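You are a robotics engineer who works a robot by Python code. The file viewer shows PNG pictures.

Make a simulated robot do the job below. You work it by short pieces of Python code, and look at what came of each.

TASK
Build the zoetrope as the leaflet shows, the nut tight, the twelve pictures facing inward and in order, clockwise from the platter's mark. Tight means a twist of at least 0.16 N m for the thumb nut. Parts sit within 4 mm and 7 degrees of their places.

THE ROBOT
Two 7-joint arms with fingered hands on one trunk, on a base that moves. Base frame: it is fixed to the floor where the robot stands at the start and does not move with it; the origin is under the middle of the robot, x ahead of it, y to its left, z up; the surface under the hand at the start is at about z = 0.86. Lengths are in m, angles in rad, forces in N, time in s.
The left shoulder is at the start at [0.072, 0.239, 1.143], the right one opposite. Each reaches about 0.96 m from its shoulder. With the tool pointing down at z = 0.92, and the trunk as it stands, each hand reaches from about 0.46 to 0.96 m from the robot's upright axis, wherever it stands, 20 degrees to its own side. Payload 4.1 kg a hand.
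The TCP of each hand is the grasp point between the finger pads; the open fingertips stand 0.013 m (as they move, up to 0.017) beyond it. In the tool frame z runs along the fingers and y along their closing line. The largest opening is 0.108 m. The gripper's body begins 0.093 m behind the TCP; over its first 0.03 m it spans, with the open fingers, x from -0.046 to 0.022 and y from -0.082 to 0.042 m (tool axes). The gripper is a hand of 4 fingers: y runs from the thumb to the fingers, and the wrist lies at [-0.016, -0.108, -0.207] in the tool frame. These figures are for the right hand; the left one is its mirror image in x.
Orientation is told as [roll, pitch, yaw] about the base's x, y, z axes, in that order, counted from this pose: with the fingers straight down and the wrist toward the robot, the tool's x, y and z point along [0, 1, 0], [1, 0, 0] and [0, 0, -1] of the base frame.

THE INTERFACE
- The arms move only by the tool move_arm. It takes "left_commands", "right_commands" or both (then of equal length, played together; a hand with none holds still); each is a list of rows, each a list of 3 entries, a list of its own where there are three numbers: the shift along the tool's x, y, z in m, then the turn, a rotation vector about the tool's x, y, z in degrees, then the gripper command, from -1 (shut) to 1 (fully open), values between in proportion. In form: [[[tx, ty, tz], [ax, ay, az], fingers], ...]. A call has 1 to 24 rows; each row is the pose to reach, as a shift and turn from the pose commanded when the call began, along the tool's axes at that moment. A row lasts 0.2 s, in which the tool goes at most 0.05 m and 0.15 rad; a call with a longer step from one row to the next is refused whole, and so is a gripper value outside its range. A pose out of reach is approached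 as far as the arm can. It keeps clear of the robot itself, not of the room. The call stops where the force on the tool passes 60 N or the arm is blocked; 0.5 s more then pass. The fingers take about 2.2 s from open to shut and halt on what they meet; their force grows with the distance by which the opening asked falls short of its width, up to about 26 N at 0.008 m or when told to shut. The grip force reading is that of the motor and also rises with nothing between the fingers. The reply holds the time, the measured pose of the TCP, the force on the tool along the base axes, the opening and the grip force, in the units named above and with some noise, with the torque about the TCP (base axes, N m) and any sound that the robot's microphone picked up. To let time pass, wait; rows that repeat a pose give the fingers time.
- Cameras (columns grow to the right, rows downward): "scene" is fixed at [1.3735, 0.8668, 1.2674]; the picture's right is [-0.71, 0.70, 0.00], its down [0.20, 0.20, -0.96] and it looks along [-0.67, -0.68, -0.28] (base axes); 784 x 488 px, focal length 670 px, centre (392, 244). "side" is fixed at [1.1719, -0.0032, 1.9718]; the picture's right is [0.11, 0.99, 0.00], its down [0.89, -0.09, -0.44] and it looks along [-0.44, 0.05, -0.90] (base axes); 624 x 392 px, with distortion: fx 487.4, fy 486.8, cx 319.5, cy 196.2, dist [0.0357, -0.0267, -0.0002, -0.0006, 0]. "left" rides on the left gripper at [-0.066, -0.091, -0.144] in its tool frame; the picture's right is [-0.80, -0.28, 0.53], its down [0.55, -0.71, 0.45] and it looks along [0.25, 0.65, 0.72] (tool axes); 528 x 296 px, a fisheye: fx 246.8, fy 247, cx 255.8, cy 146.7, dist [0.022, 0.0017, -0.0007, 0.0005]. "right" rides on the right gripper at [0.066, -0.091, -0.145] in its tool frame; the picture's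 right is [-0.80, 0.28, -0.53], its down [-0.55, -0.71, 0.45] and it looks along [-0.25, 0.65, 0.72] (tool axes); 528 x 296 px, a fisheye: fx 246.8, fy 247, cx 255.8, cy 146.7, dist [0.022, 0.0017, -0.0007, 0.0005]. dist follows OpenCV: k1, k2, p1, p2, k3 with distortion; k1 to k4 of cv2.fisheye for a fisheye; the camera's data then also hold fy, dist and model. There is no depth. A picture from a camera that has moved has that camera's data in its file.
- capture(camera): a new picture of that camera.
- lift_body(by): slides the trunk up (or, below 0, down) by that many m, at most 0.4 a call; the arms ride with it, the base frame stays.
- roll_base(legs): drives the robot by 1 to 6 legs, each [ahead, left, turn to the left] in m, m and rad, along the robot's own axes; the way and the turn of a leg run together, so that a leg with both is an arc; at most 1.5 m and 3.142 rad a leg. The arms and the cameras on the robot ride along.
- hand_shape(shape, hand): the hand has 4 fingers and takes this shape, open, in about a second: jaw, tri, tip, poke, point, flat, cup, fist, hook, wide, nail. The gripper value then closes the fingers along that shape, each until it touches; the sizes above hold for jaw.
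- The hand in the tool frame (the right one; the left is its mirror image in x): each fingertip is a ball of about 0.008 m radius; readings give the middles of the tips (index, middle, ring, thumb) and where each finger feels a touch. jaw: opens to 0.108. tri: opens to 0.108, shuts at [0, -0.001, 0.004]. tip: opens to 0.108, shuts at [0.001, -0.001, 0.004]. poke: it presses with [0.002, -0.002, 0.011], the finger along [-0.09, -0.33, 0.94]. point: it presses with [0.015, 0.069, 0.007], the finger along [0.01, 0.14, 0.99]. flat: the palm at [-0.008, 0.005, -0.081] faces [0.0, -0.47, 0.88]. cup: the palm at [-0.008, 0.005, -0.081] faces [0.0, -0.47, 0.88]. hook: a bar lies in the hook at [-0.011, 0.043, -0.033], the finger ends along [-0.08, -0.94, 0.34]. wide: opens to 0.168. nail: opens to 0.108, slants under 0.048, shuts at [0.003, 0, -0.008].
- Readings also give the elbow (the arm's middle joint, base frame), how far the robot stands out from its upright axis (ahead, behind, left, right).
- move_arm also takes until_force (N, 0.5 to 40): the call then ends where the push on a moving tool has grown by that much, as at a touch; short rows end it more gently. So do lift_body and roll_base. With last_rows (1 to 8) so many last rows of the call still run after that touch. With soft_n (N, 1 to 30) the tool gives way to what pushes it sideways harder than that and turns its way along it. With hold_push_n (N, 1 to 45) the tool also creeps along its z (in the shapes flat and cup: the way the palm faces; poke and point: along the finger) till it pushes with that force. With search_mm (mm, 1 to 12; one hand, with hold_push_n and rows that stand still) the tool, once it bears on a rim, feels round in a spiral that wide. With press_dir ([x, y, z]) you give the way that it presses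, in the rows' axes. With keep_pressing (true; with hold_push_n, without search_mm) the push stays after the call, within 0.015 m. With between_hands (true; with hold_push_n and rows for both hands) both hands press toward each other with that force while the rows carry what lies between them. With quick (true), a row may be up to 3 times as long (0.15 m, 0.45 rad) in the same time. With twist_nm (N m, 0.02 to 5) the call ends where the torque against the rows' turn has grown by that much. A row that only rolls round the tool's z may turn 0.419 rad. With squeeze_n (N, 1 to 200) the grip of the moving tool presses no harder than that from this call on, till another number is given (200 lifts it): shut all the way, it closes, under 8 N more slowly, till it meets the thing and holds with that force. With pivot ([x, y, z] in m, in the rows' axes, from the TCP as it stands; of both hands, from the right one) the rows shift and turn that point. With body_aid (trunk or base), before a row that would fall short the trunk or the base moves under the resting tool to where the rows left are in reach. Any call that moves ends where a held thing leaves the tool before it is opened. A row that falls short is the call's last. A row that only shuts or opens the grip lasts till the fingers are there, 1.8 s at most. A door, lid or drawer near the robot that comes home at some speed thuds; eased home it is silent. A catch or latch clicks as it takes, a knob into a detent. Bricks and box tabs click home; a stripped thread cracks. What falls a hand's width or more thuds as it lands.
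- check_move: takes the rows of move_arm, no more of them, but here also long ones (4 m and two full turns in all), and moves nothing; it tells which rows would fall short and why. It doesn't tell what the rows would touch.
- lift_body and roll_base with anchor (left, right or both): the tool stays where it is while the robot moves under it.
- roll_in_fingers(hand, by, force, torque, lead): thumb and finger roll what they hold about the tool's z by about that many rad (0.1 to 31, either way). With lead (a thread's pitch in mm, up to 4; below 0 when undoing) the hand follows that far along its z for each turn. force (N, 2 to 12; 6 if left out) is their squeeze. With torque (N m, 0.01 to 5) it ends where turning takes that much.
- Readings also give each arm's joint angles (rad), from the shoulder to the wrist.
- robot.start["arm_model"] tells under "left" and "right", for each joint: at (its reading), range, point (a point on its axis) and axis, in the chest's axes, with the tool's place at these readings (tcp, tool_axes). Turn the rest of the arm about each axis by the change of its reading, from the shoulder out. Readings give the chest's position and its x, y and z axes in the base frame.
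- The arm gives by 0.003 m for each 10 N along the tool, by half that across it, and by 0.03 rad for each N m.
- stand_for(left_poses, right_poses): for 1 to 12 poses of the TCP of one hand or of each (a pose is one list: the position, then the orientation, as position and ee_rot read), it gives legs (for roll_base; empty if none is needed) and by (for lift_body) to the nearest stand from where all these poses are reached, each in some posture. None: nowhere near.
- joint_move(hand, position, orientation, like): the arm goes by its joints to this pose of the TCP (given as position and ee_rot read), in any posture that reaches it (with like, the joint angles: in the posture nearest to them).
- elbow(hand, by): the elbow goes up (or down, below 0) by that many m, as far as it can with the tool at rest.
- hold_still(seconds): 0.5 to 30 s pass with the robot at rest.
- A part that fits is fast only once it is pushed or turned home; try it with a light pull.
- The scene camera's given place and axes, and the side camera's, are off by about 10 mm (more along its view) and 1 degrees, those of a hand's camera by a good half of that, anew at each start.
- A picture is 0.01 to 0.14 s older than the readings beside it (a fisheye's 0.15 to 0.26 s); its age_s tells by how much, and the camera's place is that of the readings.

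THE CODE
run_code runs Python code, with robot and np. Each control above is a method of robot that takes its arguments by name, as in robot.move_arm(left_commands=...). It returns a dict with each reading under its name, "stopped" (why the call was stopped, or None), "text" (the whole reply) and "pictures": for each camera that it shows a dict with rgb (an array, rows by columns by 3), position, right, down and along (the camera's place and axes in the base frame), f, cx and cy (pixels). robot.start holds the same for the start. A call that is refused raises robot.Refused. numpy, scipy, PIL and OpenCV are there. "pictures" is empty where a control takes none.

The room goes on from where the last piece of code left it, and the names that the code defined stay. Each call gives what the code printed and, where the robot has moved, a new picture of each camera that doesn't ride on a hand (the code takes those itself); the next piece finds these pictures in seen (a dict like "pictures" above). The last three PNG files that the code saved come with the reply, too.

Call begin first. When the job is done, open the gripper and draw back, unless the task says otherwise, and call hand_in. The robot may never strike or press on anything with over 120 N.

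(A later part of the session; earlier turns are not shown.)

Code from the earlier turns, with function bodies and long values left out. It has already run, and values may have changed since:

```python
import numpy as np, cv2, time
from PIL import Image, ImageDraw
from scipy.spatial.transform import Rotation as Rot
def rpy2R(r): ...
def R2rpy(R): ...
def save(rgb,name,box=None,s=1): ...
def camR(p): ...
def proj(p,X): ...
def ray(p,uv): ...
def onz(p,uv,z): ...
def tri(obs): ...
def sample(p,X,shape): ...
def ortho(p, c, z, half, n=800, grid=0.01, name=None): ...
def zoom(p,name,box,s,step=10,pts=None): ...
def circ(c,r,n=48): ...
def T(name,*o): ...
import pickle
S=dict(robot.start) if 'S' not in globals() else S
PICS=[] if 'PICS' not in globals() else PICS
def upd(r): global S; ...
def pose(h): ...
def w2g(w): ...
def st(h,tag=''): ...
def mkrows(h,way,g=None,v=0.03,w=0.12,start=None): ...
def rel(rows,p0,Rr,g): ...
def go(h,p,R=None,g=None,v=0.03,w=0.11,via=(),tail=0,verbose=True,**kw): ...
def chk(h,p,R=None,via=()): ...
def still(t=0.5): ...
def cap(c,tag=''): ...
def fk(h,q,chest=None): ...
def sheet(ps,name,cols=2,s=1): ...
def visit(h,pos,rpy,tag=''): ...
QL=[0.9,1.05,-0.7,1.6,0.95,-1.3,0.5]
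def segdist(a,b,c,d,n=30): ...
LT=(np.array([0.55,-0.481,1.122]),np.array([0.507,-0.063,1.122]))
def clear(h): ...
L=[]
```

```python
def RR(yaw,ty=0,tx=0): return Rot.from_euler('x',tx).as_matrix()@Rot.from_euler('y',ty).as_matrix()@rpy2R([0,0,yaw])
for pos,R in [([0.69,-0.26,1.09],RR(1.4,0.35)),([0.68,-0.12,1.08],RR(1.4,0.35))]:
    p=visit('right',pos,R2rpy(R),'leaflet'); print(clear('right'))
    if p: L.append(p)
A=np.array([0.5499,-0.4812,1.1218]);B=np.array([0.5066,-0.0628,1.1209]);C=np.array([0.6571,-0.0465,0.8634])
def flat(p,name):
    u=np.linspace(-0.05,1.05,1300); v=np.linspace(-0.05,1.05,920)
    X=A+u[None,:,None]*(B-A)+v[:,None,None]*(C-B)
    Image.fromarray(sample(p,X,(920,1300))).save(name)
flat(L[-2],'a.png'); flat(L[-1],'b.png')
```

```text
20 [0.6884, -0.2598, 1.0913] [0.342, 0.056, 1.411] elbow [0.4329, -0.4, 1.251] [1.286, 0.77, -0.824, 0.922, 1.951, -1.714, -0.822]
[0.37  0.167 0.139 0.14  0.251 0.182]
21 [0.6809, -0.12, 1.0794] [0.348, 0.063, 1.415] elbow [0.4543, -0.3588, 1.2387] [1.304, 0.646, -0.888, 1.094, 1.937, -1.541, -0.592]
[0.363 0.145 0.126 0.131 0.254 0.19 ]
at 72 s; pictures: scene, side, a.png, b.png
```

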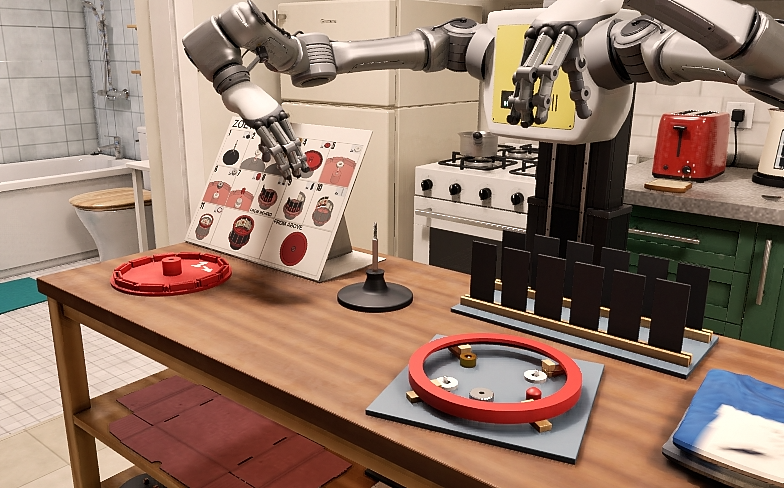

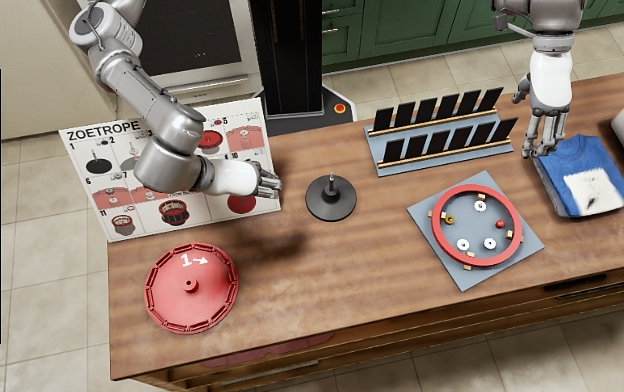

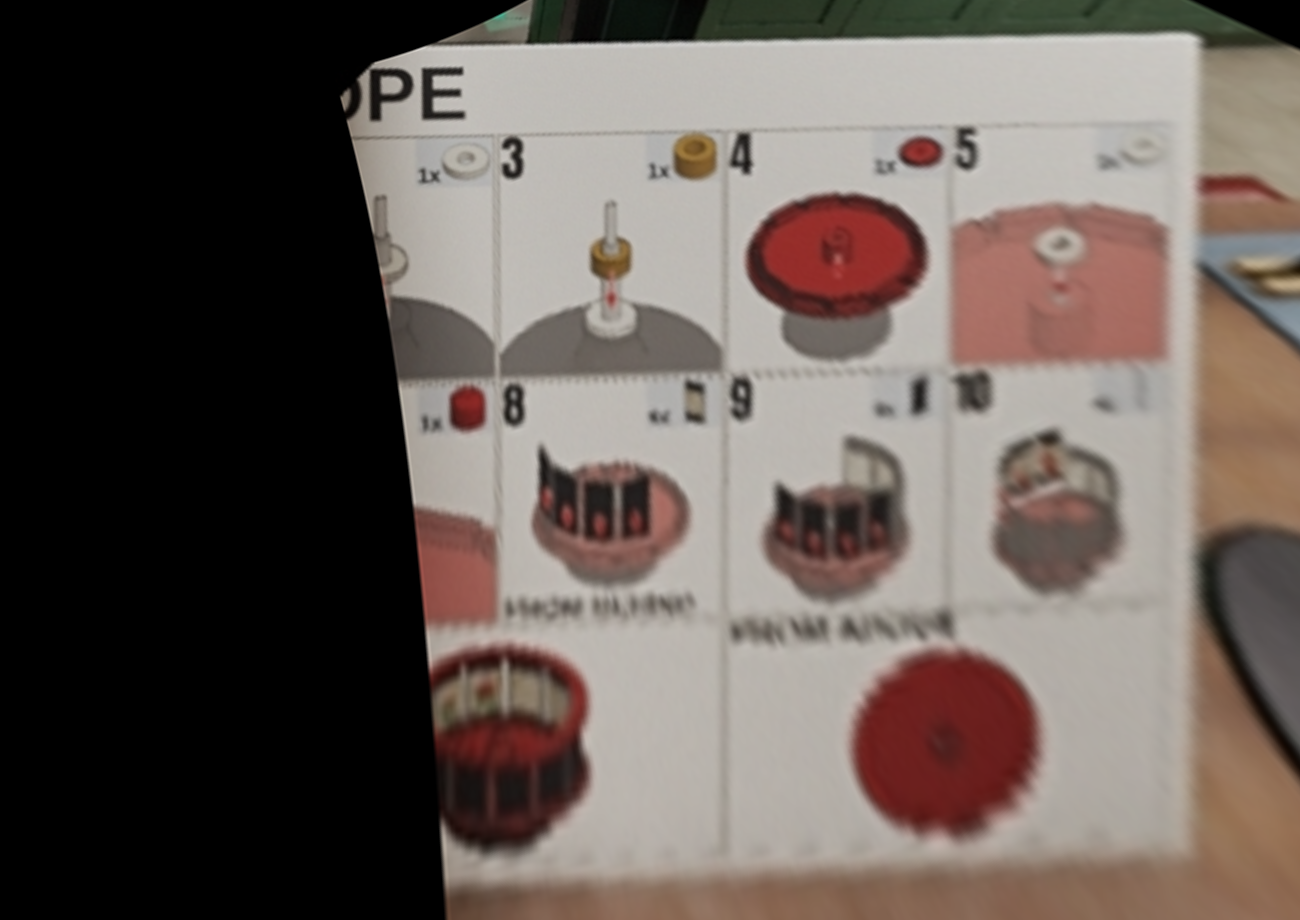

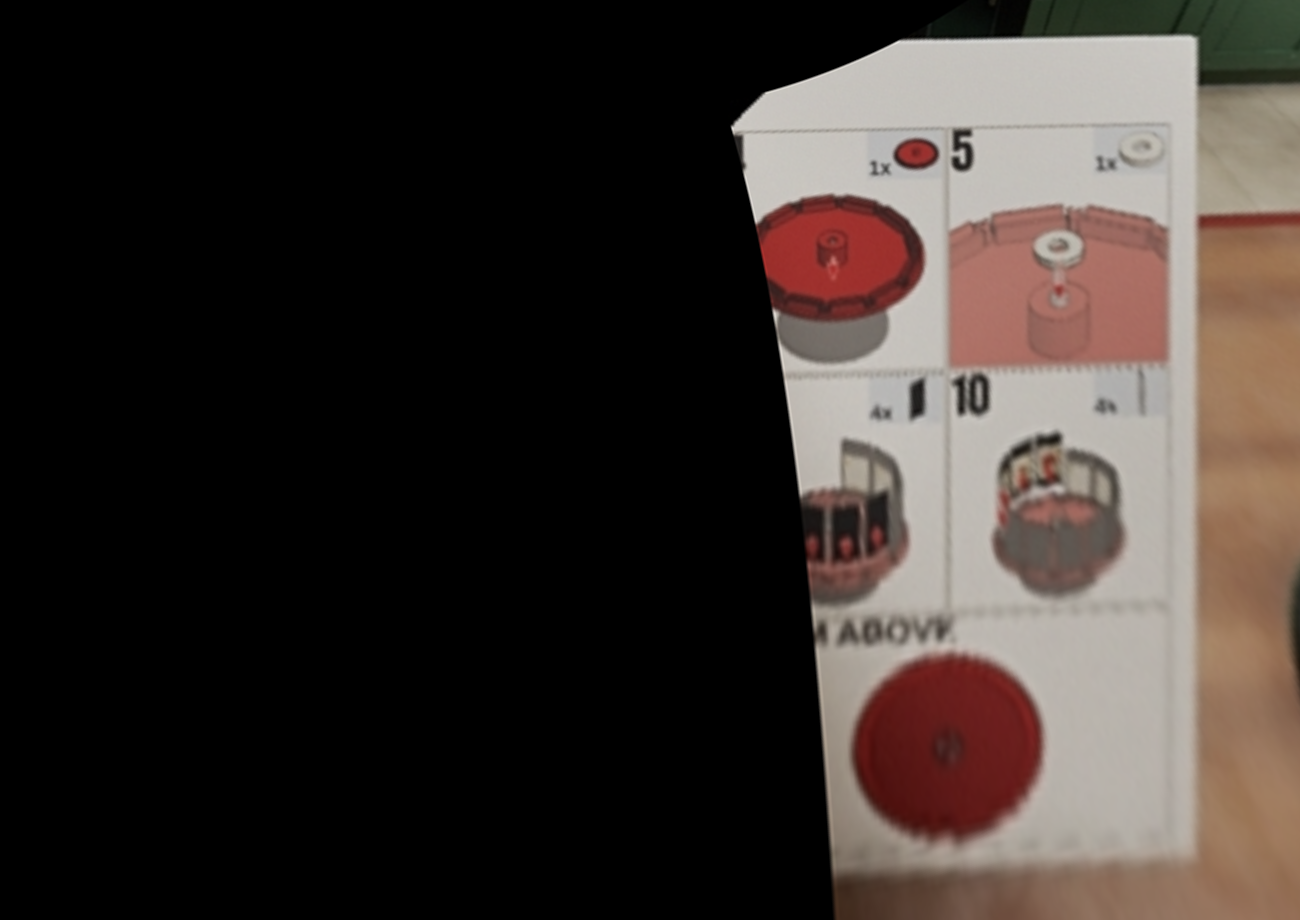

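```python
L=[]
go('right',[0.76,-0.2,1.12],rpy2R([0,0,0.9]),verbose=False)
for pos,rpy in [([0.80,-0.30,1.06],[0,0,0.6]),([0.82,-0.31,1.06],[0,0,0]),([0.80,-0.33,1.08],[0,0,-0.5]),([0.80,-0.30,1.08],[-0.35,0,0]),([0.80,-0.25,1.08],[0.3,0,0.2]),([0.76,-0.05,1.08],[0,0,0.4]),([0.68,0.01,1.06],[0,0,0.5]),([0.66,0.02,1.06],[0,0,1.1]),([0.66,0.03,1.06],[0,0,0.0])]:
    p=visit('right',pos,rpy,'platter'); c=clear('right'); print(c)
    if p: L.append(p)
    if c.min()<0.105: print('close'); break
sheet(L,'a.png',3)
```

```text
22 [0.8007, -0.2977, 1.0588] [-0.001, -0.002, 0.596] elbow [0.4037, -0.4524, 1.2339] [1.178, 0.892, -0.951, 1.216, 1.454, -1.028, -0.098]
[0.381 0.181 0.118 0.115 0.235 0.241]
23 [0.82, -0.3123, 1.0617] [0.007, -0.001, 0.002] elbow [0.4086, -0.4466, 1.2264] [1.203, 0.885, -1.063, 1.292, 1.045, -1.079, 0.714]
[0.378 0.175 0.108 0.107 0.234 0.242]
24 [0.801, -0.3282, 1.0806] [-0.006, 0.0, -0.505] elbow [0.4128, -0.442, 1.2322] [1.216, 0.871, -1.068, 1.368, 0.841, -1.398, 1.253]
[0.376 0.172 0.111 0.111 0.235 0.235]
25 [0.798, -0.3007, 1.0786] [-0.347, -0.007, 0.004] elbow [0.4202, -0.434, 1.2424] [1.281, 0.86, -1.213, 1.426, 0.812, -1.309, 0.806]
[0.376 0.176 0.117 0.117 0.229 0.233]
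26 [0.7993, -0.2503, 1.0821] [0.299, 0.005, 0.199] elbow [0.4028, -0.4497, 1.2239] [1.161, 0.885, -0.916, 1.306, 1.367, -1.011, 0.503]
[0.38  0.177 0.115 0.112 0.234 0.24 ]
27 [0.761, -0.0496, 1.0786] [0.001, 0.004, 0.4] elbow [0.4518, -0.3513, 1.2258] [1.29, 0.628, -1.107, 1.489, 1.0, -1.155, 0.752]
[0.362 0.135 0.107 0.107 0.228 0.23 ]
28 [0.6801, 0.0104, 1.0601] [0.001, -0.004, 0.495] elbow [0.4467, -0.3568, 1.2075] [1.246, 0.621, -1.143, 1.751, 0.899, -1.215, 0.913]
[0.361 0.124 0.09  0.09  0.16  0.157]
close
at 90 s; pictures: scene, side, a.png
```

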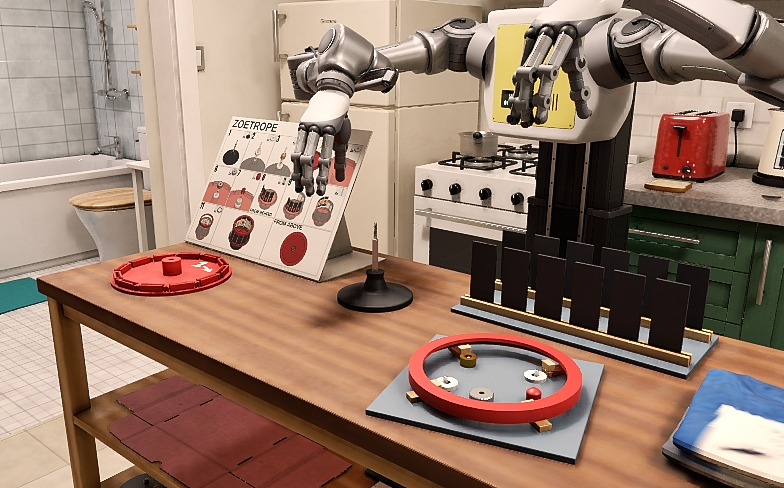

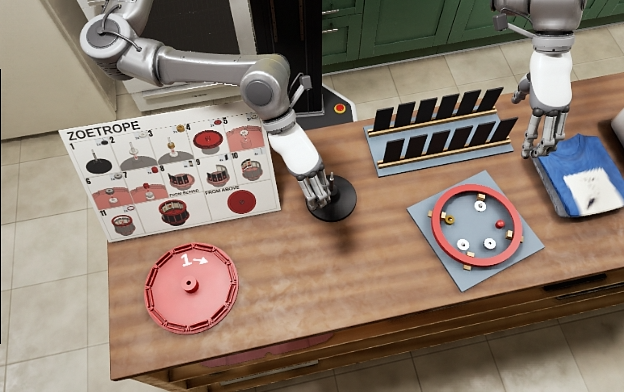

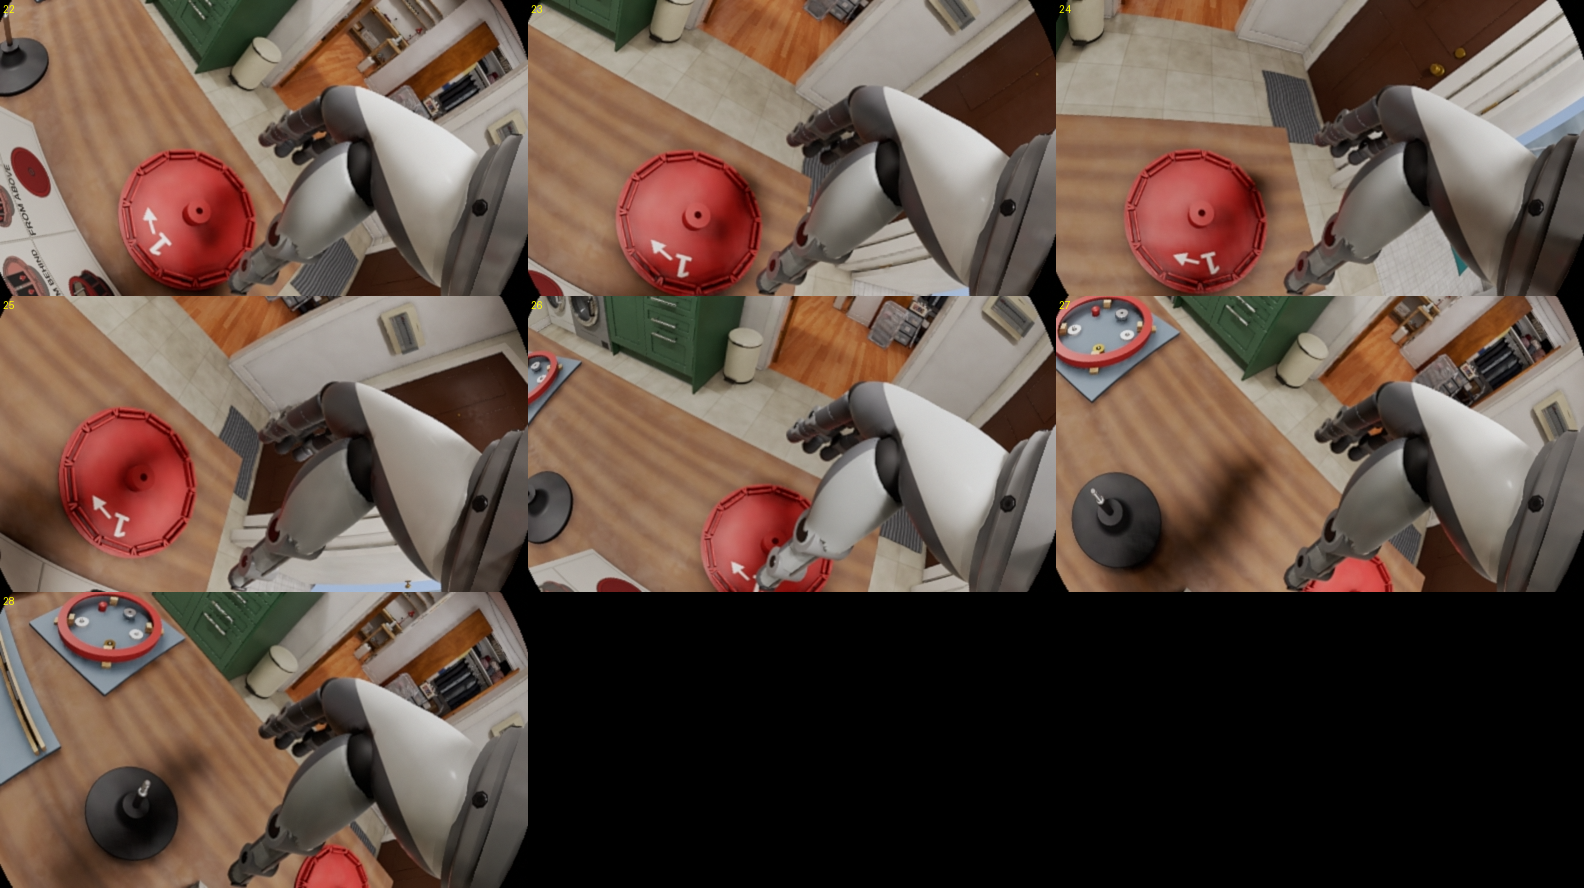

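```python
r=upd(robot.elbow(hand='right',by=0.15)); print(r['text'][:200]); print(S['right_elbow'],S['right_joint angles'],clear('right'))
L=[]
for pos,rpy in [([0.66,0.02,1.06],[0,0,1.1]),([0.68,0.03,1.06],[0,0,0.0]),([0.72,0.0,1.05],[0,0,0.3])]:
    p=visit('right',pos,rpy,'spindle'); c=clear('right'); print(c)
    if p: L.append(p)
    if c.min()<0.105: print('close'); break
go('right',[0.74,-0.15,1.2],rpy2R([0,0,0.3])); print(clear('right'),S['right_elbow'])
for pos,rpy in [([0.68,0.20,1.08],[0,0,0]),([0.70,0.16,1.05],[0,0,-0.6]),([0.66,0.13,1.05],[0,0,-1.1]),([0.66,0.14,1.06],[0,0,0.3])]:
    p=visit('left',pos,rpy,'spindle')
    if p: L.append(p)
sheet(L,'a.png',3)
```

```text
time: 91.5
left_position: [0.6787, 0.4203, 1.201]
left_ee_rot: [0.001, -0.003, 0.001]
left_contact_force: [-0.5, 0.1, -0.6]
left_torque: [0.0, 0.0, 0.01]
left_gripper_width: 0.1077
left_gripper_force:
[0.4561, -0.3483, 1.35] [1.651, 0.723, -1.726, 1.773, 1.037, -0.785, 1.211] [0.383 0.244 0.19  0.163 0.16  0.157]
29 [0.6598, 0.0221, 1.0602] [-0.001, 0.002, 1.091] elbow [0.4464, -0.3469, 1.365] [1.695, 0.731, -1.716, 1.702, 1.628, -0.55, 0.243]
[0.384 0.258 0.209 0.179 0.175 0.164]
30 [0.6794, 0.0284, 1.0604] [0.001, -0.001, 0.004] elbow [0.464, -0.2944, 1.355] [1.7, 0.585, -1.733, 1.74, 1.018, -1.133, 1.73]
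[0.377 0.242 0.192 0.163 0.164 0.162]
31 [0.7213, -0.0007, 1.0503] [-0.004, -0.001, 0.3] elbow [0.4615, -0.3238, 1.3466] [1.656, 0.651, -1.759, 1.634, 1.049, -0.841, 1.337]
[0.378 0.235 0.182 0.165 0.18  0.183]
 right t 101.6 p [0.7387, -0.1492, 1.1992] rot [0.004, 0.005, 0.299] F [0.1, -1.2, 0.3] T [0.04, 0.0, 0.01] w 0.1078 gf 0.1 stop: None
[0.412 0.337 0.297 0.284 0.284 0.245] [0.3943, -0.4176, 1.4257]
32 [0.6805, 0.2, 1.0798] [0.0, -0.004, 0.001] elbow [0.3773, 0.457, 1.156] [0.956, 0.838, -0.784, 1.922, 0.754, -1.545, 1.047]
33 [0.6986, 0.1608, 1.049] [-0.004, 0.005, -0.599] elbow [0.3822, 0.4505, 1.1567] [0.976, 0.815, -0.791, 1.763, 1.052, -1.23, 0.401]
34 [0.6614, 0.1294, 1.0498] [0.003, 0.0, -1.103] elbow [0.3897, 0.4499, 1.1686] [0.998, 0.822, -0.77, 1.766, 1.384, -1.213, -0.112]
35 [0.6608, 0.1407, 1.06] [0.0, 0.004, 0.3] elbow [0.407, 0.3972, 1.1337] [0.99, 0.654, -0.869, 1.925, 0.592, -1.822, 1.405]
at 113 s; pictures: scene, side, a.png
```

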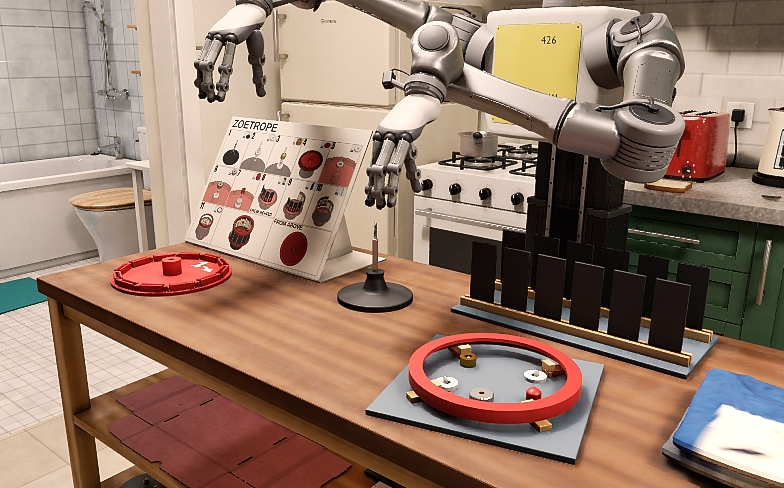

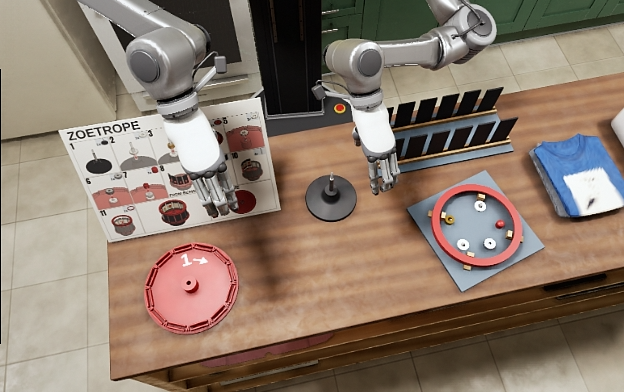

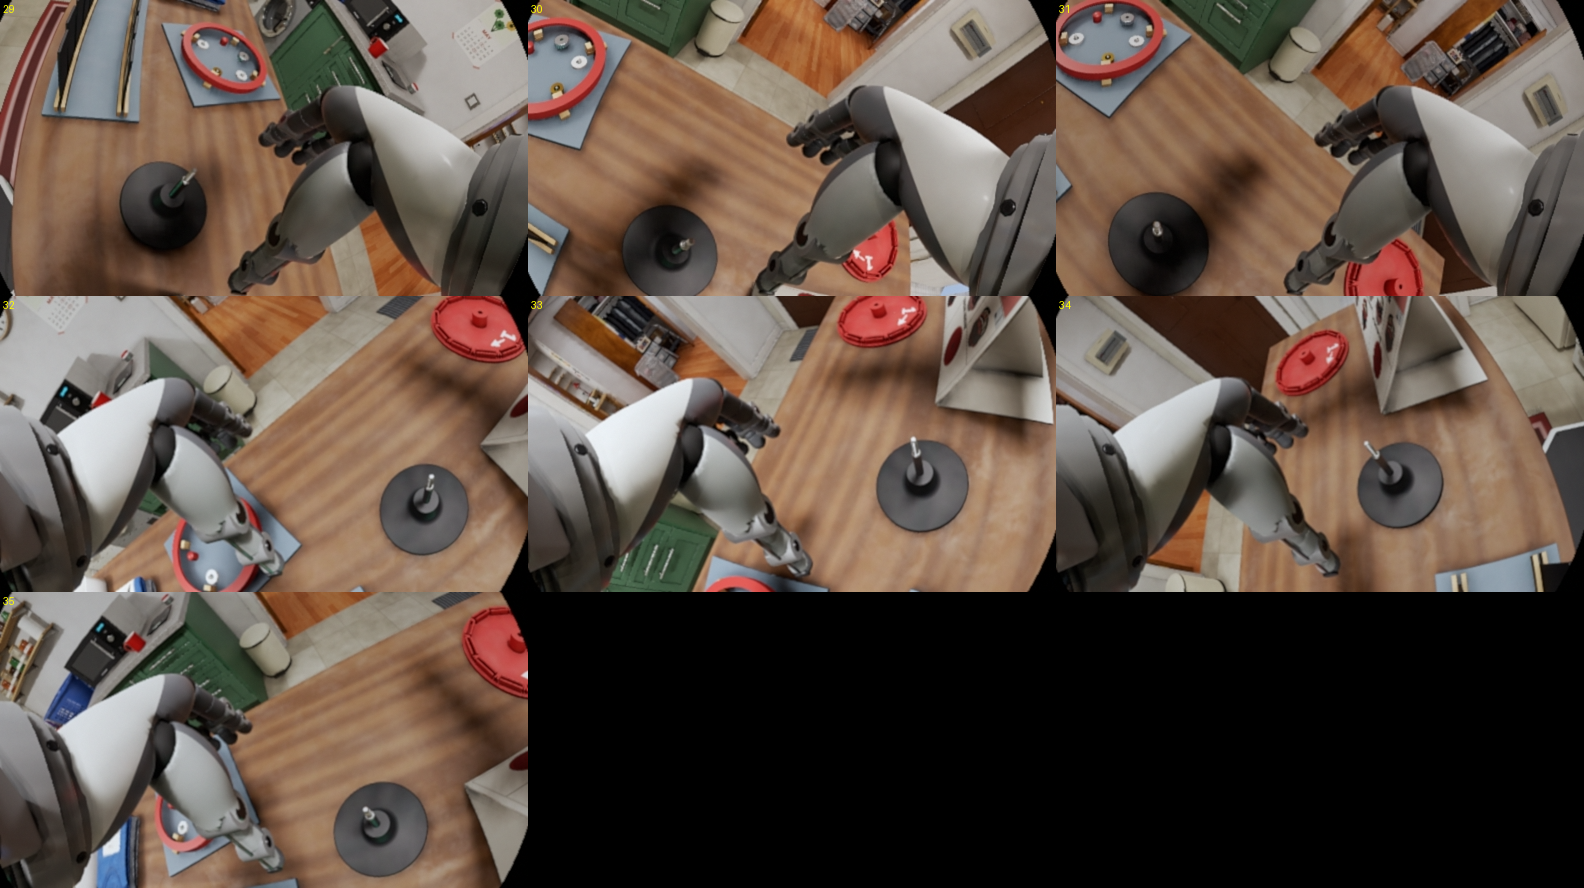

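```python
pickle.dump(PICS,open('pics.pkl','wb'))
from scipy.optimize import least_squares
def handmask(c):
    m=np.ones((296,528),np.uint8)*255
    poly=np.array([[0,100],[60,110],[150,76],[200,80],[260,125],[255,160],[235,168],[250,200],[292,262],[285,296],[0,296]])
    if c=='right': poly=np.array([[528,125],[475,130],[365,80],[320,82],[252,130],[262,165],[285,175],[262,230],[222,270],[225,296],[528,296]])
    cv2.fillPoly(m,[poly],0)
    yy,xx=np.mgrid[:296,:528]; m[np.hypot(xx-255.8,yy-146.7)>262]=0
    return m
t0=time.time()
sift=cv2.SIFT_create(contrastThreshold=0.02)
FE={}
for p in PICS:
    g=cv2.cvtColor(p['rgb'],cv2.COLOR_RGB2GRAY); g=cv2.resize(g,None,fx=2,fy=2,interpolation=cv2.INTER_CUBIC)
    m=cv2.resize(handmask(p['cam']),None,fx=2,fy=2,interpolation=cv2.INTER_NEAREST)
    k,d=sift.detectAndCompute(g,m)
    uv=(np.array([a.pt for a in k])-0.25+0.5)/2-0.5
    sz=np.array([a.size for a in k])/2
    ok=sz<12
    d=np.sqrt(d/d.sum(1,keepdims=True))
    FE[p['id']]=(uv[ok],d[ok].astype(np.float32),sz[ok])
print([len(v[0]) for v in FE.values()],time.time()-t0)
MT=[]
for i in FE:
    for j in FE:
        if j<=i: continue
        a,b=FE[i],FE[j]; D=2-2*a[1]@b[1].T
        o=np.argsort(D,1)[:,:2]; ia=np.arange(len(D)); back=D.argmin(0)
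        ok=(D[ia,o[:,0]]<0.55*D[ia,o[:,1]])&(back[o[:,0]]==ia)
        ia=ia[ok]; ib=o[ok,0]
        if len(ia)<5: continue
        ra=ray(PICS[i],a[0][ia]); rb=ray(PICS[j],b[0][ib]); t=PICS[j]['position']-PICS[i]['position']; t=t/np.linalg.norm(t)
        n=np.cross(t,ra); n/=np.linalg.norm(n,axis=1,keepdims=True)
        e=np.abs((n*rb).sum(1)); ok=e<0.04
        if ok.sum()>=5: MT.append((i,j,ia[ok],ib[ok]))
print(len(MT),sum(len(m[2]) for m in MT),time.time()-t0)
```

```text
[817, 408, 406, 338, 384, 399, 365, 548, 549, 423, 406, 664, 947, 1104, 1095, 803, 630, 1135, 1313, 1460, 1454, 1268, 1001, 480, 622, 585, 673, 741, 779, 714, 511, 683, 438, 553, 350, 461] 13.408565282821655
468 15226 22.091484308242798
at 113 s; pictures: none, as the robot has not moved
```

```python
def lray(p,uv):
    q=dict(p); q['right']=np.array([1.,0,0]); q['down']=np.array([0,1.,0]); q['along']=np.array([0,0,1.]); return ray(q,uv)
I_=np.concatenate([np.full(len(m[2]),m[0]) for m in MT]); J_=np.concatenate([np.full(len(m[2]),m[1]) for m in MT])
RA=np.concatenate([lray(PICS[m[0]],FE[m[0]][0][m[2]]) for m in MT]); RB=np.concatenate([lray(PICS[m[1]],FE[m[1]][0][m[3]]) for m in MT])
SZ=np.concatenate([np.maximum(FE[m[0]][2][m[2]],FE[m[1]][2][m[3]]) for m in MT])
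NP=len(FE)
C0=np.array([PICS[i]['position'] for i in range(NP)]); R0s=np.array([camR(PICS[i]) for i in range(NP)])
U,_,Vt=np.linalg.svd(R0s); R0s=U@Vt
ci=np.array([0 if PICS[i]['cam']=='left' else 1 for i in range(NP)])
def cams(x):
    he=x[:12].reshape(2,6); d=he[ci]
    if len(x)>12: d=d+x[12:].reshape(NP,6)
    return C0+np.einsum('nij,nj->ni',R0s,d[:,:3]), R0s@Rot.from_rotvec(d[:,3:]).as_matrix()
def epi(x):
    C,R=cams(x); a=np.einsum('nij,nj->ni',R[I_],RA); b=np.einsum('nij,nj->ni',R[J_],RB); t=C[J_]-C[I_]
    ta=np.cross(t,a); tb=np.cross(t,b)
    return 247*(ta*b).sum(1)/np.sqrt((ta**2).sum(1)+(tb**2).sum(1))
x=np.zeros(12); print('before',np.median(np.abs(epi(x))))
for fs in (2,0.5,0.25):
    x=least_squares(epi,x,loss='cauchy',f_scale=fs,x_scale=0.01).x
    print(np.median(np.abs(epi(x))),x.reshape(2,6)*1000)
e=epi(x)
for nm,sel in [('LL',(ci[I_]==0)&(ci[J_]==0)),('RR',(ci[I_]==1)&(ci[J_]==1)),('LR',ci[I_]!=ci[J_])]: print(nm,sel.sum(),np.median(np.abs(e[sel])))
print([round(float(np.median(np.abs(e[(I_==i)|(J_==i)]))),2) for i in range(NP)])
XHE=x.copy()
```

```text
before 0.5161340126783277
0.3085176872118426 [[  0.1364   1.6959 -13.6847   2.958    1.4687   7.9306]
 [  0.3576  -1.8557  -1.7054  -0.7428   7.7639   9.237 ]]
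0.3044861813395538 [[  0.065    1.2878 -14.4479   2.332    1.511    7.877 ]
 [  0.7468  -2.0352  -1.4736  -1.0798   7.9624   9.1133]]
0.3006845830310293 [[ -0.0094   1.0342 -14.7771   2.2038   1.4821   7.753 ]
 [  1.1257  -2.1812  -1.006   -1.1112   8.2359   9.0176]]
LL 6531 0.3042170295088988
RR 5161 0.32822007287681615
LR 3534 0.2605636041517588
[0.36, 0.44, 0.34, 0.33, 0.36, 0.45, 0.5, 0.37, 0.36, 0.33, 0.3, 0.27, 0.23, 0.25, 0.31, 0.27, 0.26, 0.44, 0.31, 0.25, 0.31, 0.3, 0.28, 0.38, 0.55, 0.24, 0.36, 0.33, 0.27, 0.22, 0.28, 0.38, 0.22, 0.24, 0.32, 0.24]
at 113 s; pictures: none, as the robot has not moved
```

```python
UA=np.concatenate([FE[m[0]][0][m[2]] for m in MT]); UB=np.concatenate([FE[m[1]][0][m[3]] for m in MT])
def lr(uv,c,k):
    f=246.8*(1+k[c,0]); fy=247*(1+k[c,0]); x=(uv[:,0]-255.8-k[c,1]*247)/f; y=(uv[:,1]-146.7-k[c,2]*247)/fy
    td=np.hypot(x,y); th=td.copy(); k1=0.022+k[c,3]
    for i in range(5): th=td/(1+k1*th**2+0.0017*th**4-0.0007*th**6+0.0005*th**8)
    s=np.sin(th)/np.maximum(td,1e-9); return np.stack([x*s,y*s,np.cos(th)],1)
def epi2(x):
    k=x[12:20].reshape(2,4); C,R=cams(x[:12]); a=np.einsum('nij,nj->ni',R[I_],lr(UA,ci[I_],k)); b=np.einsum('nij,nj->ni',R[J_],lr(UB,ci[J_],k)); t=C[J_]-C[I_]
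    ta=np.cross(t,a); tb=np.cross(t,b)
    return 247*(ta*b).sum(1)/np.sqrt((ta**2).sum(1)+(tb**2).sum(1))
x2=least_squares(epi2,np.r_[XHE,np.zeros(8)],loss='cauchy',f_scale=0.3,x_scale=0.01).x
print(np.median(np.abs(epi2(x2))),x2[:12].reshape(2,6)*1000,x2[12:].reshape(2,4)*[1,247,247,1])
def epi3(x):
    return np.r_[epi(x), (x[12:].reshape(NP,6)/np.array([.001]*3+[.003]*3)).ravel()*0.3]
t0=time.time()
x3=least_squares(epi3,np.r_[XHE,np.zeros(NP*6)],loss='cauchy',f_scale=0.5,x_scale=0.01,max_nfev=12).x
print(time.time()-t0,np.median(np.abs(epi(x3))),x3[:12].reshape(2,6)*1000); print(np.round(x3[12:].reshape(NP,6)*1000,1))
```

```text
0.2958590327530188 [[ -0.2121   1.1119 -13.7044   2.9574   1.1011   7.7331]
 [  1.654   -2.289    0.2421   1.204   13.1298  10.1894]] [[-0.0004 -0.1204 -0.1281 -0.0017]
 [-0.0026  1.398  -0.766  -0.0001]]
14.183957576751709 0.15270270140815675 [[  1.1144   2.963  -12.216    2.7513   0.9788   7.8826]
 [ -0.7594  -3.0535  -2.983   -1.9777   7.6063  10.1404]]
[[ 0.5  1.  -2.  -0.4 -3.1 -0.2]
 [-0.6 -1.2 -0.9  1.7 -0.2  0.2]
 [-0.  -0.1 -0.5  0.4  1.   1. ]
 [-0.1 -0.6 -0.4 -0.4 -0.3  0.1]
 [-0.1 -0.9  0.6 -1.  -1.2  0.4]
 [ 0.6  1.6  1.   1.9 -0.1  2. ]
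 [-0.1  0.6 -1.1 -0.1  0.9 -3. ]
 [-0.4 -0.   0.6 -0.4 -1.3 -1.4]
 [ 0.4  0.2 -0.3  0.3 -0.1  0.5]
 [ 0.1 -1.1 -0.5  0.5  0.8  2.1]
 [-0.3  0.5  1.3  0.2 -2.   0. ]
 [-1.2  0.7  0.1 -0.7 -0.4 -1.2]
 [ 1.7 -0.3 -0.1  0.   0.8 -1.3]
 [ 1.3 -0.6  0.3 -1.1  1.2 -0.7]
 [ 0.4 -0.1  0.5 -1.6  1.8 -0.9]
 [-0.9  1.6 -0.6 -0.   0.3  0.8]
 [-0.6  0.2  0.3 -0.8  1.5 -1.2]
 [-0.3  0.4 -0.6  0.3 -1.  -0.7]
 [-0.1 -0.9  2.3 -0.1  1.5  1.6]
 [ 0.   0.3  1.   0.8 -0.6  1.6]
 [-0.3  0.4  0.1 -0.6 -0.5 -0.4]
 [ 0.2  1.   0.5  0.7  1.6  2.1]
 [ 0.7 -0.9 -0.6 -0.3  0.4 -0.7]
 [ 0.7 -0.3  0.7 -0.9 -0.7  0.3]
 [ 1.9 -1.6  1.9 -1.3 -3.5 -1.7]
 [ 0.7  0.7 -1.6  1.7 -1.3 -0.5]
 [-0.4  0.6 -0.7  0.8  2.  -2.3]
 [-1.4  0.4 -0.2 -1.   0.  -0.4]
 [-0.7 -0.   0.  -0.6 -0.1 -0.4]
 [ 0.4 -0.3 -0.5 -0.3 -0.1  1.3]
 [-1.4 -0.3 -0.7 -1.2  1.1 -0.5]
 [ 0.1 -0.3  0.3  2.3  0.5  0.9]
 [ 0.3 -0.4  0.1 -0.2 -0.5  0.3]
 [-0.3  0.1  0.7  1.   1.   2.9]
 [ 0.2 -0.1 -0.5  0.3  0.2  0.3]
 [-0.1 -0.1  0.5  0.7 -1.  -0.7]]
at 113 s; pictures: none, as the robot has not moved
```

```python
HE={'left':x3[:6].copy(),'right':x3[6:12].copy()}
def applyd(p,d):
    if 'pos0' not in p: 
        p['pos0']=np.array(p['position']); u,_,vt=np.linalg.svd(camR(p)); p['R0']=u@vt
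    R=p['R0']@Rot.from_rotvec(d[3:]).as_matrix()
    p['position']=p['pos0']+p['R0']@d[:3]; p['right'],p['down'],p['along']=R.T
    return p
dv=x3[12:].reshape(NP,6)
for i in range(NP): applyd(PICS[i],HE[PICS[i]['cam']]+dv[i])
_cap=cap
def cap(c,tag=''):
    p=_cap(c,tag)
    if c in HE: applyd(p,HE[c])
    return p
def tips(p,h):
    s=p['S']; return np.array(s[h+'_position'])+np.array(s[h+'_fingertips'])@rpy2R(s[h+'_ee_rot']).T
def ballpts(p,c,r,n=20):
    d=c-p['position']; d/=np.linalg.norm(d); a=np.cross(d,[0,0.3,1]); a/=np.linalg.norm(a); b=np.cross(d,a); t=np.linspace(0,2*np.pi,n,endpoint=False)
    return c+r*(np.cos(t)[:,None]*a+np.sin(t)[:,None]*b)
p=PICS[33]; a=zoom(p,None,(190,90,320,296),4,20,np.concatenate([ballpts(p,c,0.008) for c in tips(p,'left')]))
p=PICS[29]; b=zoom(p,None,(200,90,330,296),4,20,np.concatenate([ballpts(p,c,0.008) for c in tips(p,'right')]))
def hcat(ims,name,cols=None):
    cols=cols or len(ims); W=max(i.width for i in ims); H=max(i.height for i in ims)
    o=Image.new('RGB',(W*cols,H*((len(ims)+cols-1)//cols)))
    for k,i in enumerate(ims): o.paste(i,((k%cols)*W,(k//cols)*H))
    o.save(name)
hcat([a,b],'a.png')
hcat([ortho(PICS[i],(0.755,0.425),0.877,0.12,700,0.02) for i in (3,4,5,8)],'b.png',2)
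```

```text
at 113 s; pictures: a.png, b.png
```

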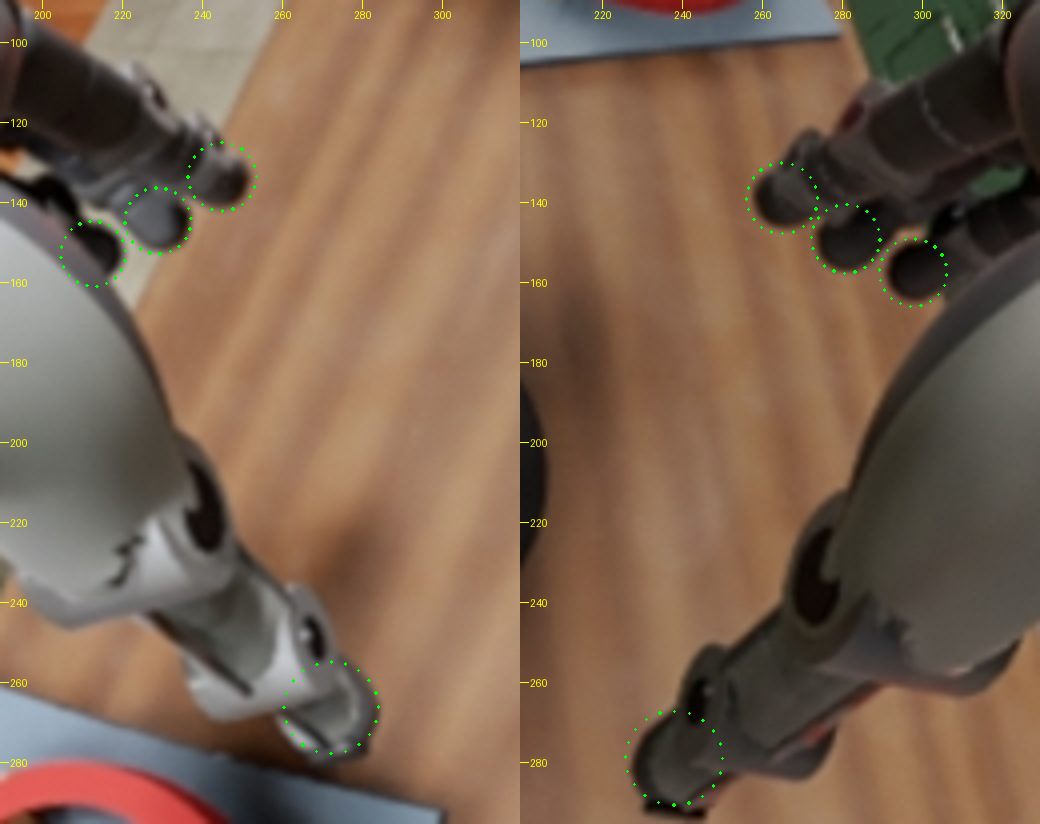

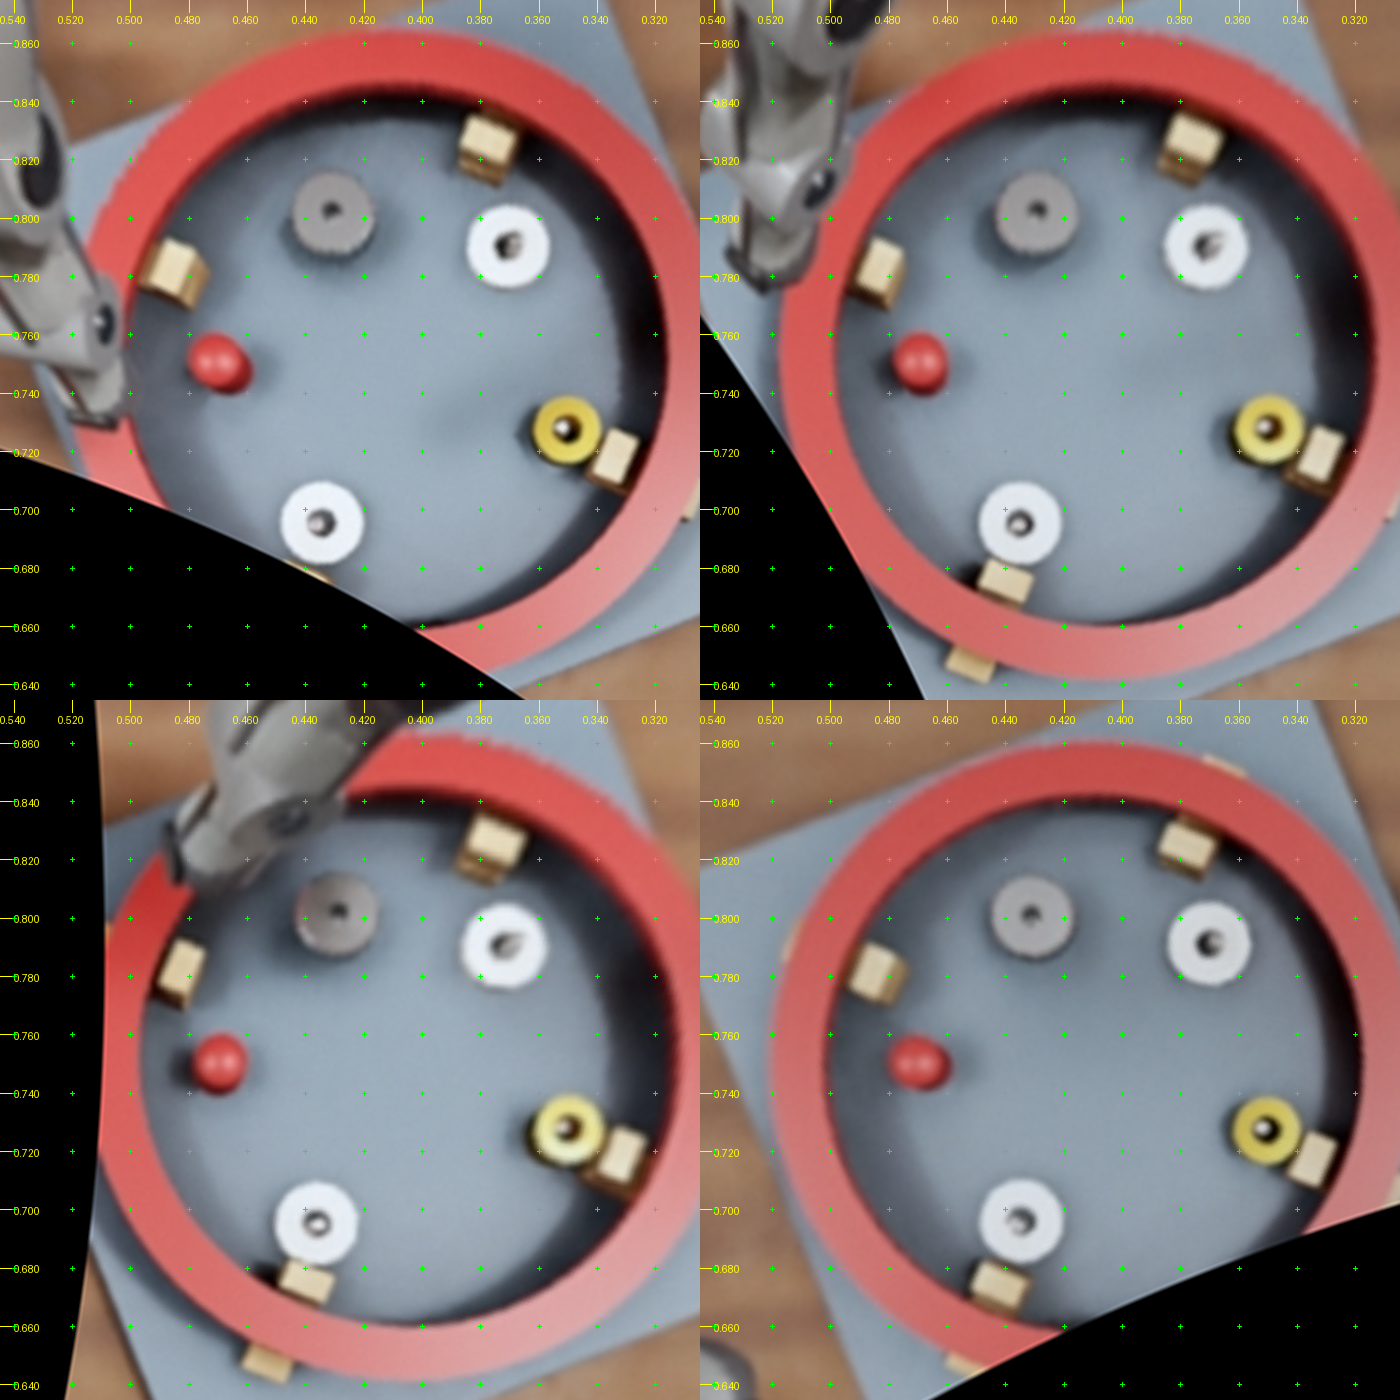

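```python
lib4=r'''
from scipy.spatial import ConvexHull
from scipy.ndimage import map_coordinates, gaussian_filter1d
from scipy.optimize import least_squares
def cyl(c,r,z0,z1,n=48,r1=None):
    return np.r_[circ([c[0],c[1],z0],r,n),circ([c[0],c[1],z1],r if r1 is None else r1,n)]
def prof(p,uv,n,ts):
    P=uv[:,None,:]+n[:,None,:]*ts[None,:,None]
    if 'f32' not in p: p['f32']=p['rgb'].astype(np.float32)
    return cv2.remap(p['f32'],P[...,0].astype(np.float32),P[...,1].astype(np.float32),cv2.INTER_CUBIC)
def samples(p,X,mode,step=1.5):
    uv=proj(p,X)
    if mode=='hull':
        v=ConvexHull(uv).vertices; seg=list(zip(v,np.roll(v,-1)))
    elif mode=='loop':
        v=np.arange(len(X)); seg=list(zip(v,np.roll(v,-1)))
    elif mode=='segs':
        seg=[(i,i+1) for i in range(0,len(X),2)]
    else:
        seg=[(i,i+1) for i in range(len(X)-1)]
    I=[];J=[];T=[]; acc=0
    for i,j in seg:
        L=np.linalg.norm(uv[i]-uv[j]); 
        while acc<L:
            I.append(i);J.append(j);T.append(acc/L); acc+=step
        acc-=L
    I=np.array(I);J=np.array(J);T=np.array(T)[:,None]
    P=X[I]*(1-T)+X[J]*T; u=proj(p,P); d=proj(p,P+(X[J]-X[I])*1e-3)-u
    d/=np.linalg.norm(d,axis=1,keepdims=True); n=np.stack([d[:,1],-d[:,0]],1)
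    if mode in('hull','loop') and ((u-u.mean(0))*n).sum()<0: n=-n
    return I,J,T,u,n
def edges(p,u,n,rng,col=None,thr=6):
    ts=np.arange(-rng-1,rng+1.01,0.25); pr=prof(p,u,n,ts)
    g=gaussian_filter1d(pr,2,axis=1,order=1,mode='nearest')*4
    m=np.linalg.norm(g,axis=2)/1.732 if col is None else -(g@np.array(col,float))
    mw=m*np.exp(-0.5*(ts/(rng*1.2))**2)
    pk=np.zeros_like(m,bool); pk[:,4:-4]=((m[:,1:-1]>=m[:,:-2])&(m[:,1:-1]>m[:,2:]))[:,3:-3]
    k=np.where(pk,mw,-1e9).argmax(1); k=np.clip(k,1,len(ts)-2); a=np.arange(len(u))
    y0,y1,y2=m[a,k-1],m[a,k],m[a,k+1]; den=y0-2*y1+y2
    off=ts[k]+0.25*np.clip(0.5*(y0-y2)/np.where(np.abs(den)<1e-6,-1e-6,den),-1,1)
    H,W=p['rgb'].shape[:2]
    ok=pk[a,k]&(y1>thr)&(u[:,0]>3)&(u[:,0]<W-4)&(u[:,1]>3)&(u[:,1]<H-4)
    if p.get('model')=='fisheye': ok&=np.hypot(u[:,0]-255.8,u[:,1]-146.7)<264
    return off,ok
def fit(ps,model,x0,free=None,rngs=(3,2,1.5),prior=None,mask=None,verbose=True,fs=0.4,step=1.5):
    # model(x,p) -> list of (X,mode,col[,keep(P,u)])
    x=np.array(x0,float); free=list(range(len(x))) if free is None else list(free)
    for rng in rngs:
        ob=[]
        for p in ps:
            for k,e in enumerate(model(x,p)):
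                I,J,T,u,n=samples(p,e[0],e[1],step); off,ok=edges(p,u,n,rng,e[2])
                if len(e)>3: ok&=e[3](e[0][I]*(1-T)+e[0][J]*T,u)
                if mask is not None: ok&=mask(p,u)
                if ok.sum(): ob.append((p,k,I[ok],J[ok],T[ok],(u+n*off[:,None])[ok],n[ok]))
        def res(y,pri=True):
            z=x.copy(); z[free]=y; out=[]; cache={}
            for p,k,I,J,T,e,n in ob:
                if id(p) not in cache: cache[id(p)]=model(z,p)
                X=cache[id(p)][k][0]; out.append(((proj(p,X[I]*(1-T)+X[J]*T)-e)*n).sum(1))
            if prior is not None and pri: out.append(np.repeat((z-np.array(x0))[free]/np.array(prior)[free]*0.1,9))
            return np.concatenate(out)
        s=least_squares(res,x[free],loss='cauchy',f_scale=fs,x_scale=0.001); x[free]=s.x
    r=res(x[free],False)
    fit.ob=ob; fit.med=np.median(np.abs(r)); fit.n=len(r)
    if verbose: print('fit',np.round(x,4),'n',len(r),'med %.2f'%fit.med)
    return x
def show(p,model,x,pad=12,s=None,size=400):
    pts=[];
    for e in model(x,p):
        I,J,T,u,n=samples(p,e[0],e[1],2.0); P=e[0][I]*(1-T)+e[0][J]*T
        if len(e)>3: P=P[e[3](P,u)]
        pts.append(P)
    pts=np.concatenate(pts); u=proj(p,pts); lo=u.min(0)-pad; hi=u.max(0)+pad; c=(lo+hi)/2; h=(hi-lo).max()/2
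    s=s or max(1,int(size/(2*h))); h=size/s/2
    return zoom(p,None,(int(c[0]-h),int(c[1]-h),int(c[0]-h)+int(2*h),int(c[1]-h)+int(2*h)),s,20,pts)
HM={c:handmask(c) for c in('left','right')}
def hmask(p,u):
    if p['cam'] not in HM: return np.ones(len(u),bool)
    return HM[p['cam']][np.clip(u[:,1].astype(int),0,295),np.clip(u[:,0].astype(int),0,527)]>0
def mcyl(col=None): return lambda x,p:[(cyl(x[:2],x[2],x[3],x[4]),'hull',col)]
'''
open('lib4.py','w').write(lib4); exec(lib4)
V=[PICS[i] for i in (1,2,3,4,5,6,7,8,9,10,11,12,15,28,29,30,31)]
W=[.33,.33,.33]
wA=fit(V,mcyl(W),[0.6957,0.435,0.014,0.871,0.876],mask=hmask)
wB=fit(V,mcyl(W),[0.7905,0.3705,0.014,0.871,0.876],mask=hmask)
br=fit(V,mcyl([0.5,0.3,-0.8]),[0.7278,0.350,0.0115,0.868,0.879],mask=hmask)
nu=fit(V,mcyl(),[0.802,0.4305,0.014,0.872,0.881],mask=hmask)
cp=fit(V,mcyl([1,-.5,-.5]),[0.750,0.469,0.009,0.868,0.880],mask=hmask)
hcat([show(PICS[i],mcyl(),x,size=260) for i in (3,11,12,30) for x in (wA,wB,br,nu,cp)],'a.png',5)
```

```text
fit [0.696  0.4352 0.0143 0.873  0.8734] n 604 med 0.13
fit [0.7924 0.3703 0.0142 0.8728 0.8734] n 633 med 0.12
fit [0.727  0.3508 0.0111 0.8776 0.8796] n 525 med 0.21
fit [0.7989 0.4302 0.0129 0.881  0.8839] n 571 med 0.23
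fit [0.7501 0.4693 0.0087 0.8702 0.883 ] n 433 med 0.19
at 113 s; pictures: a.png
```

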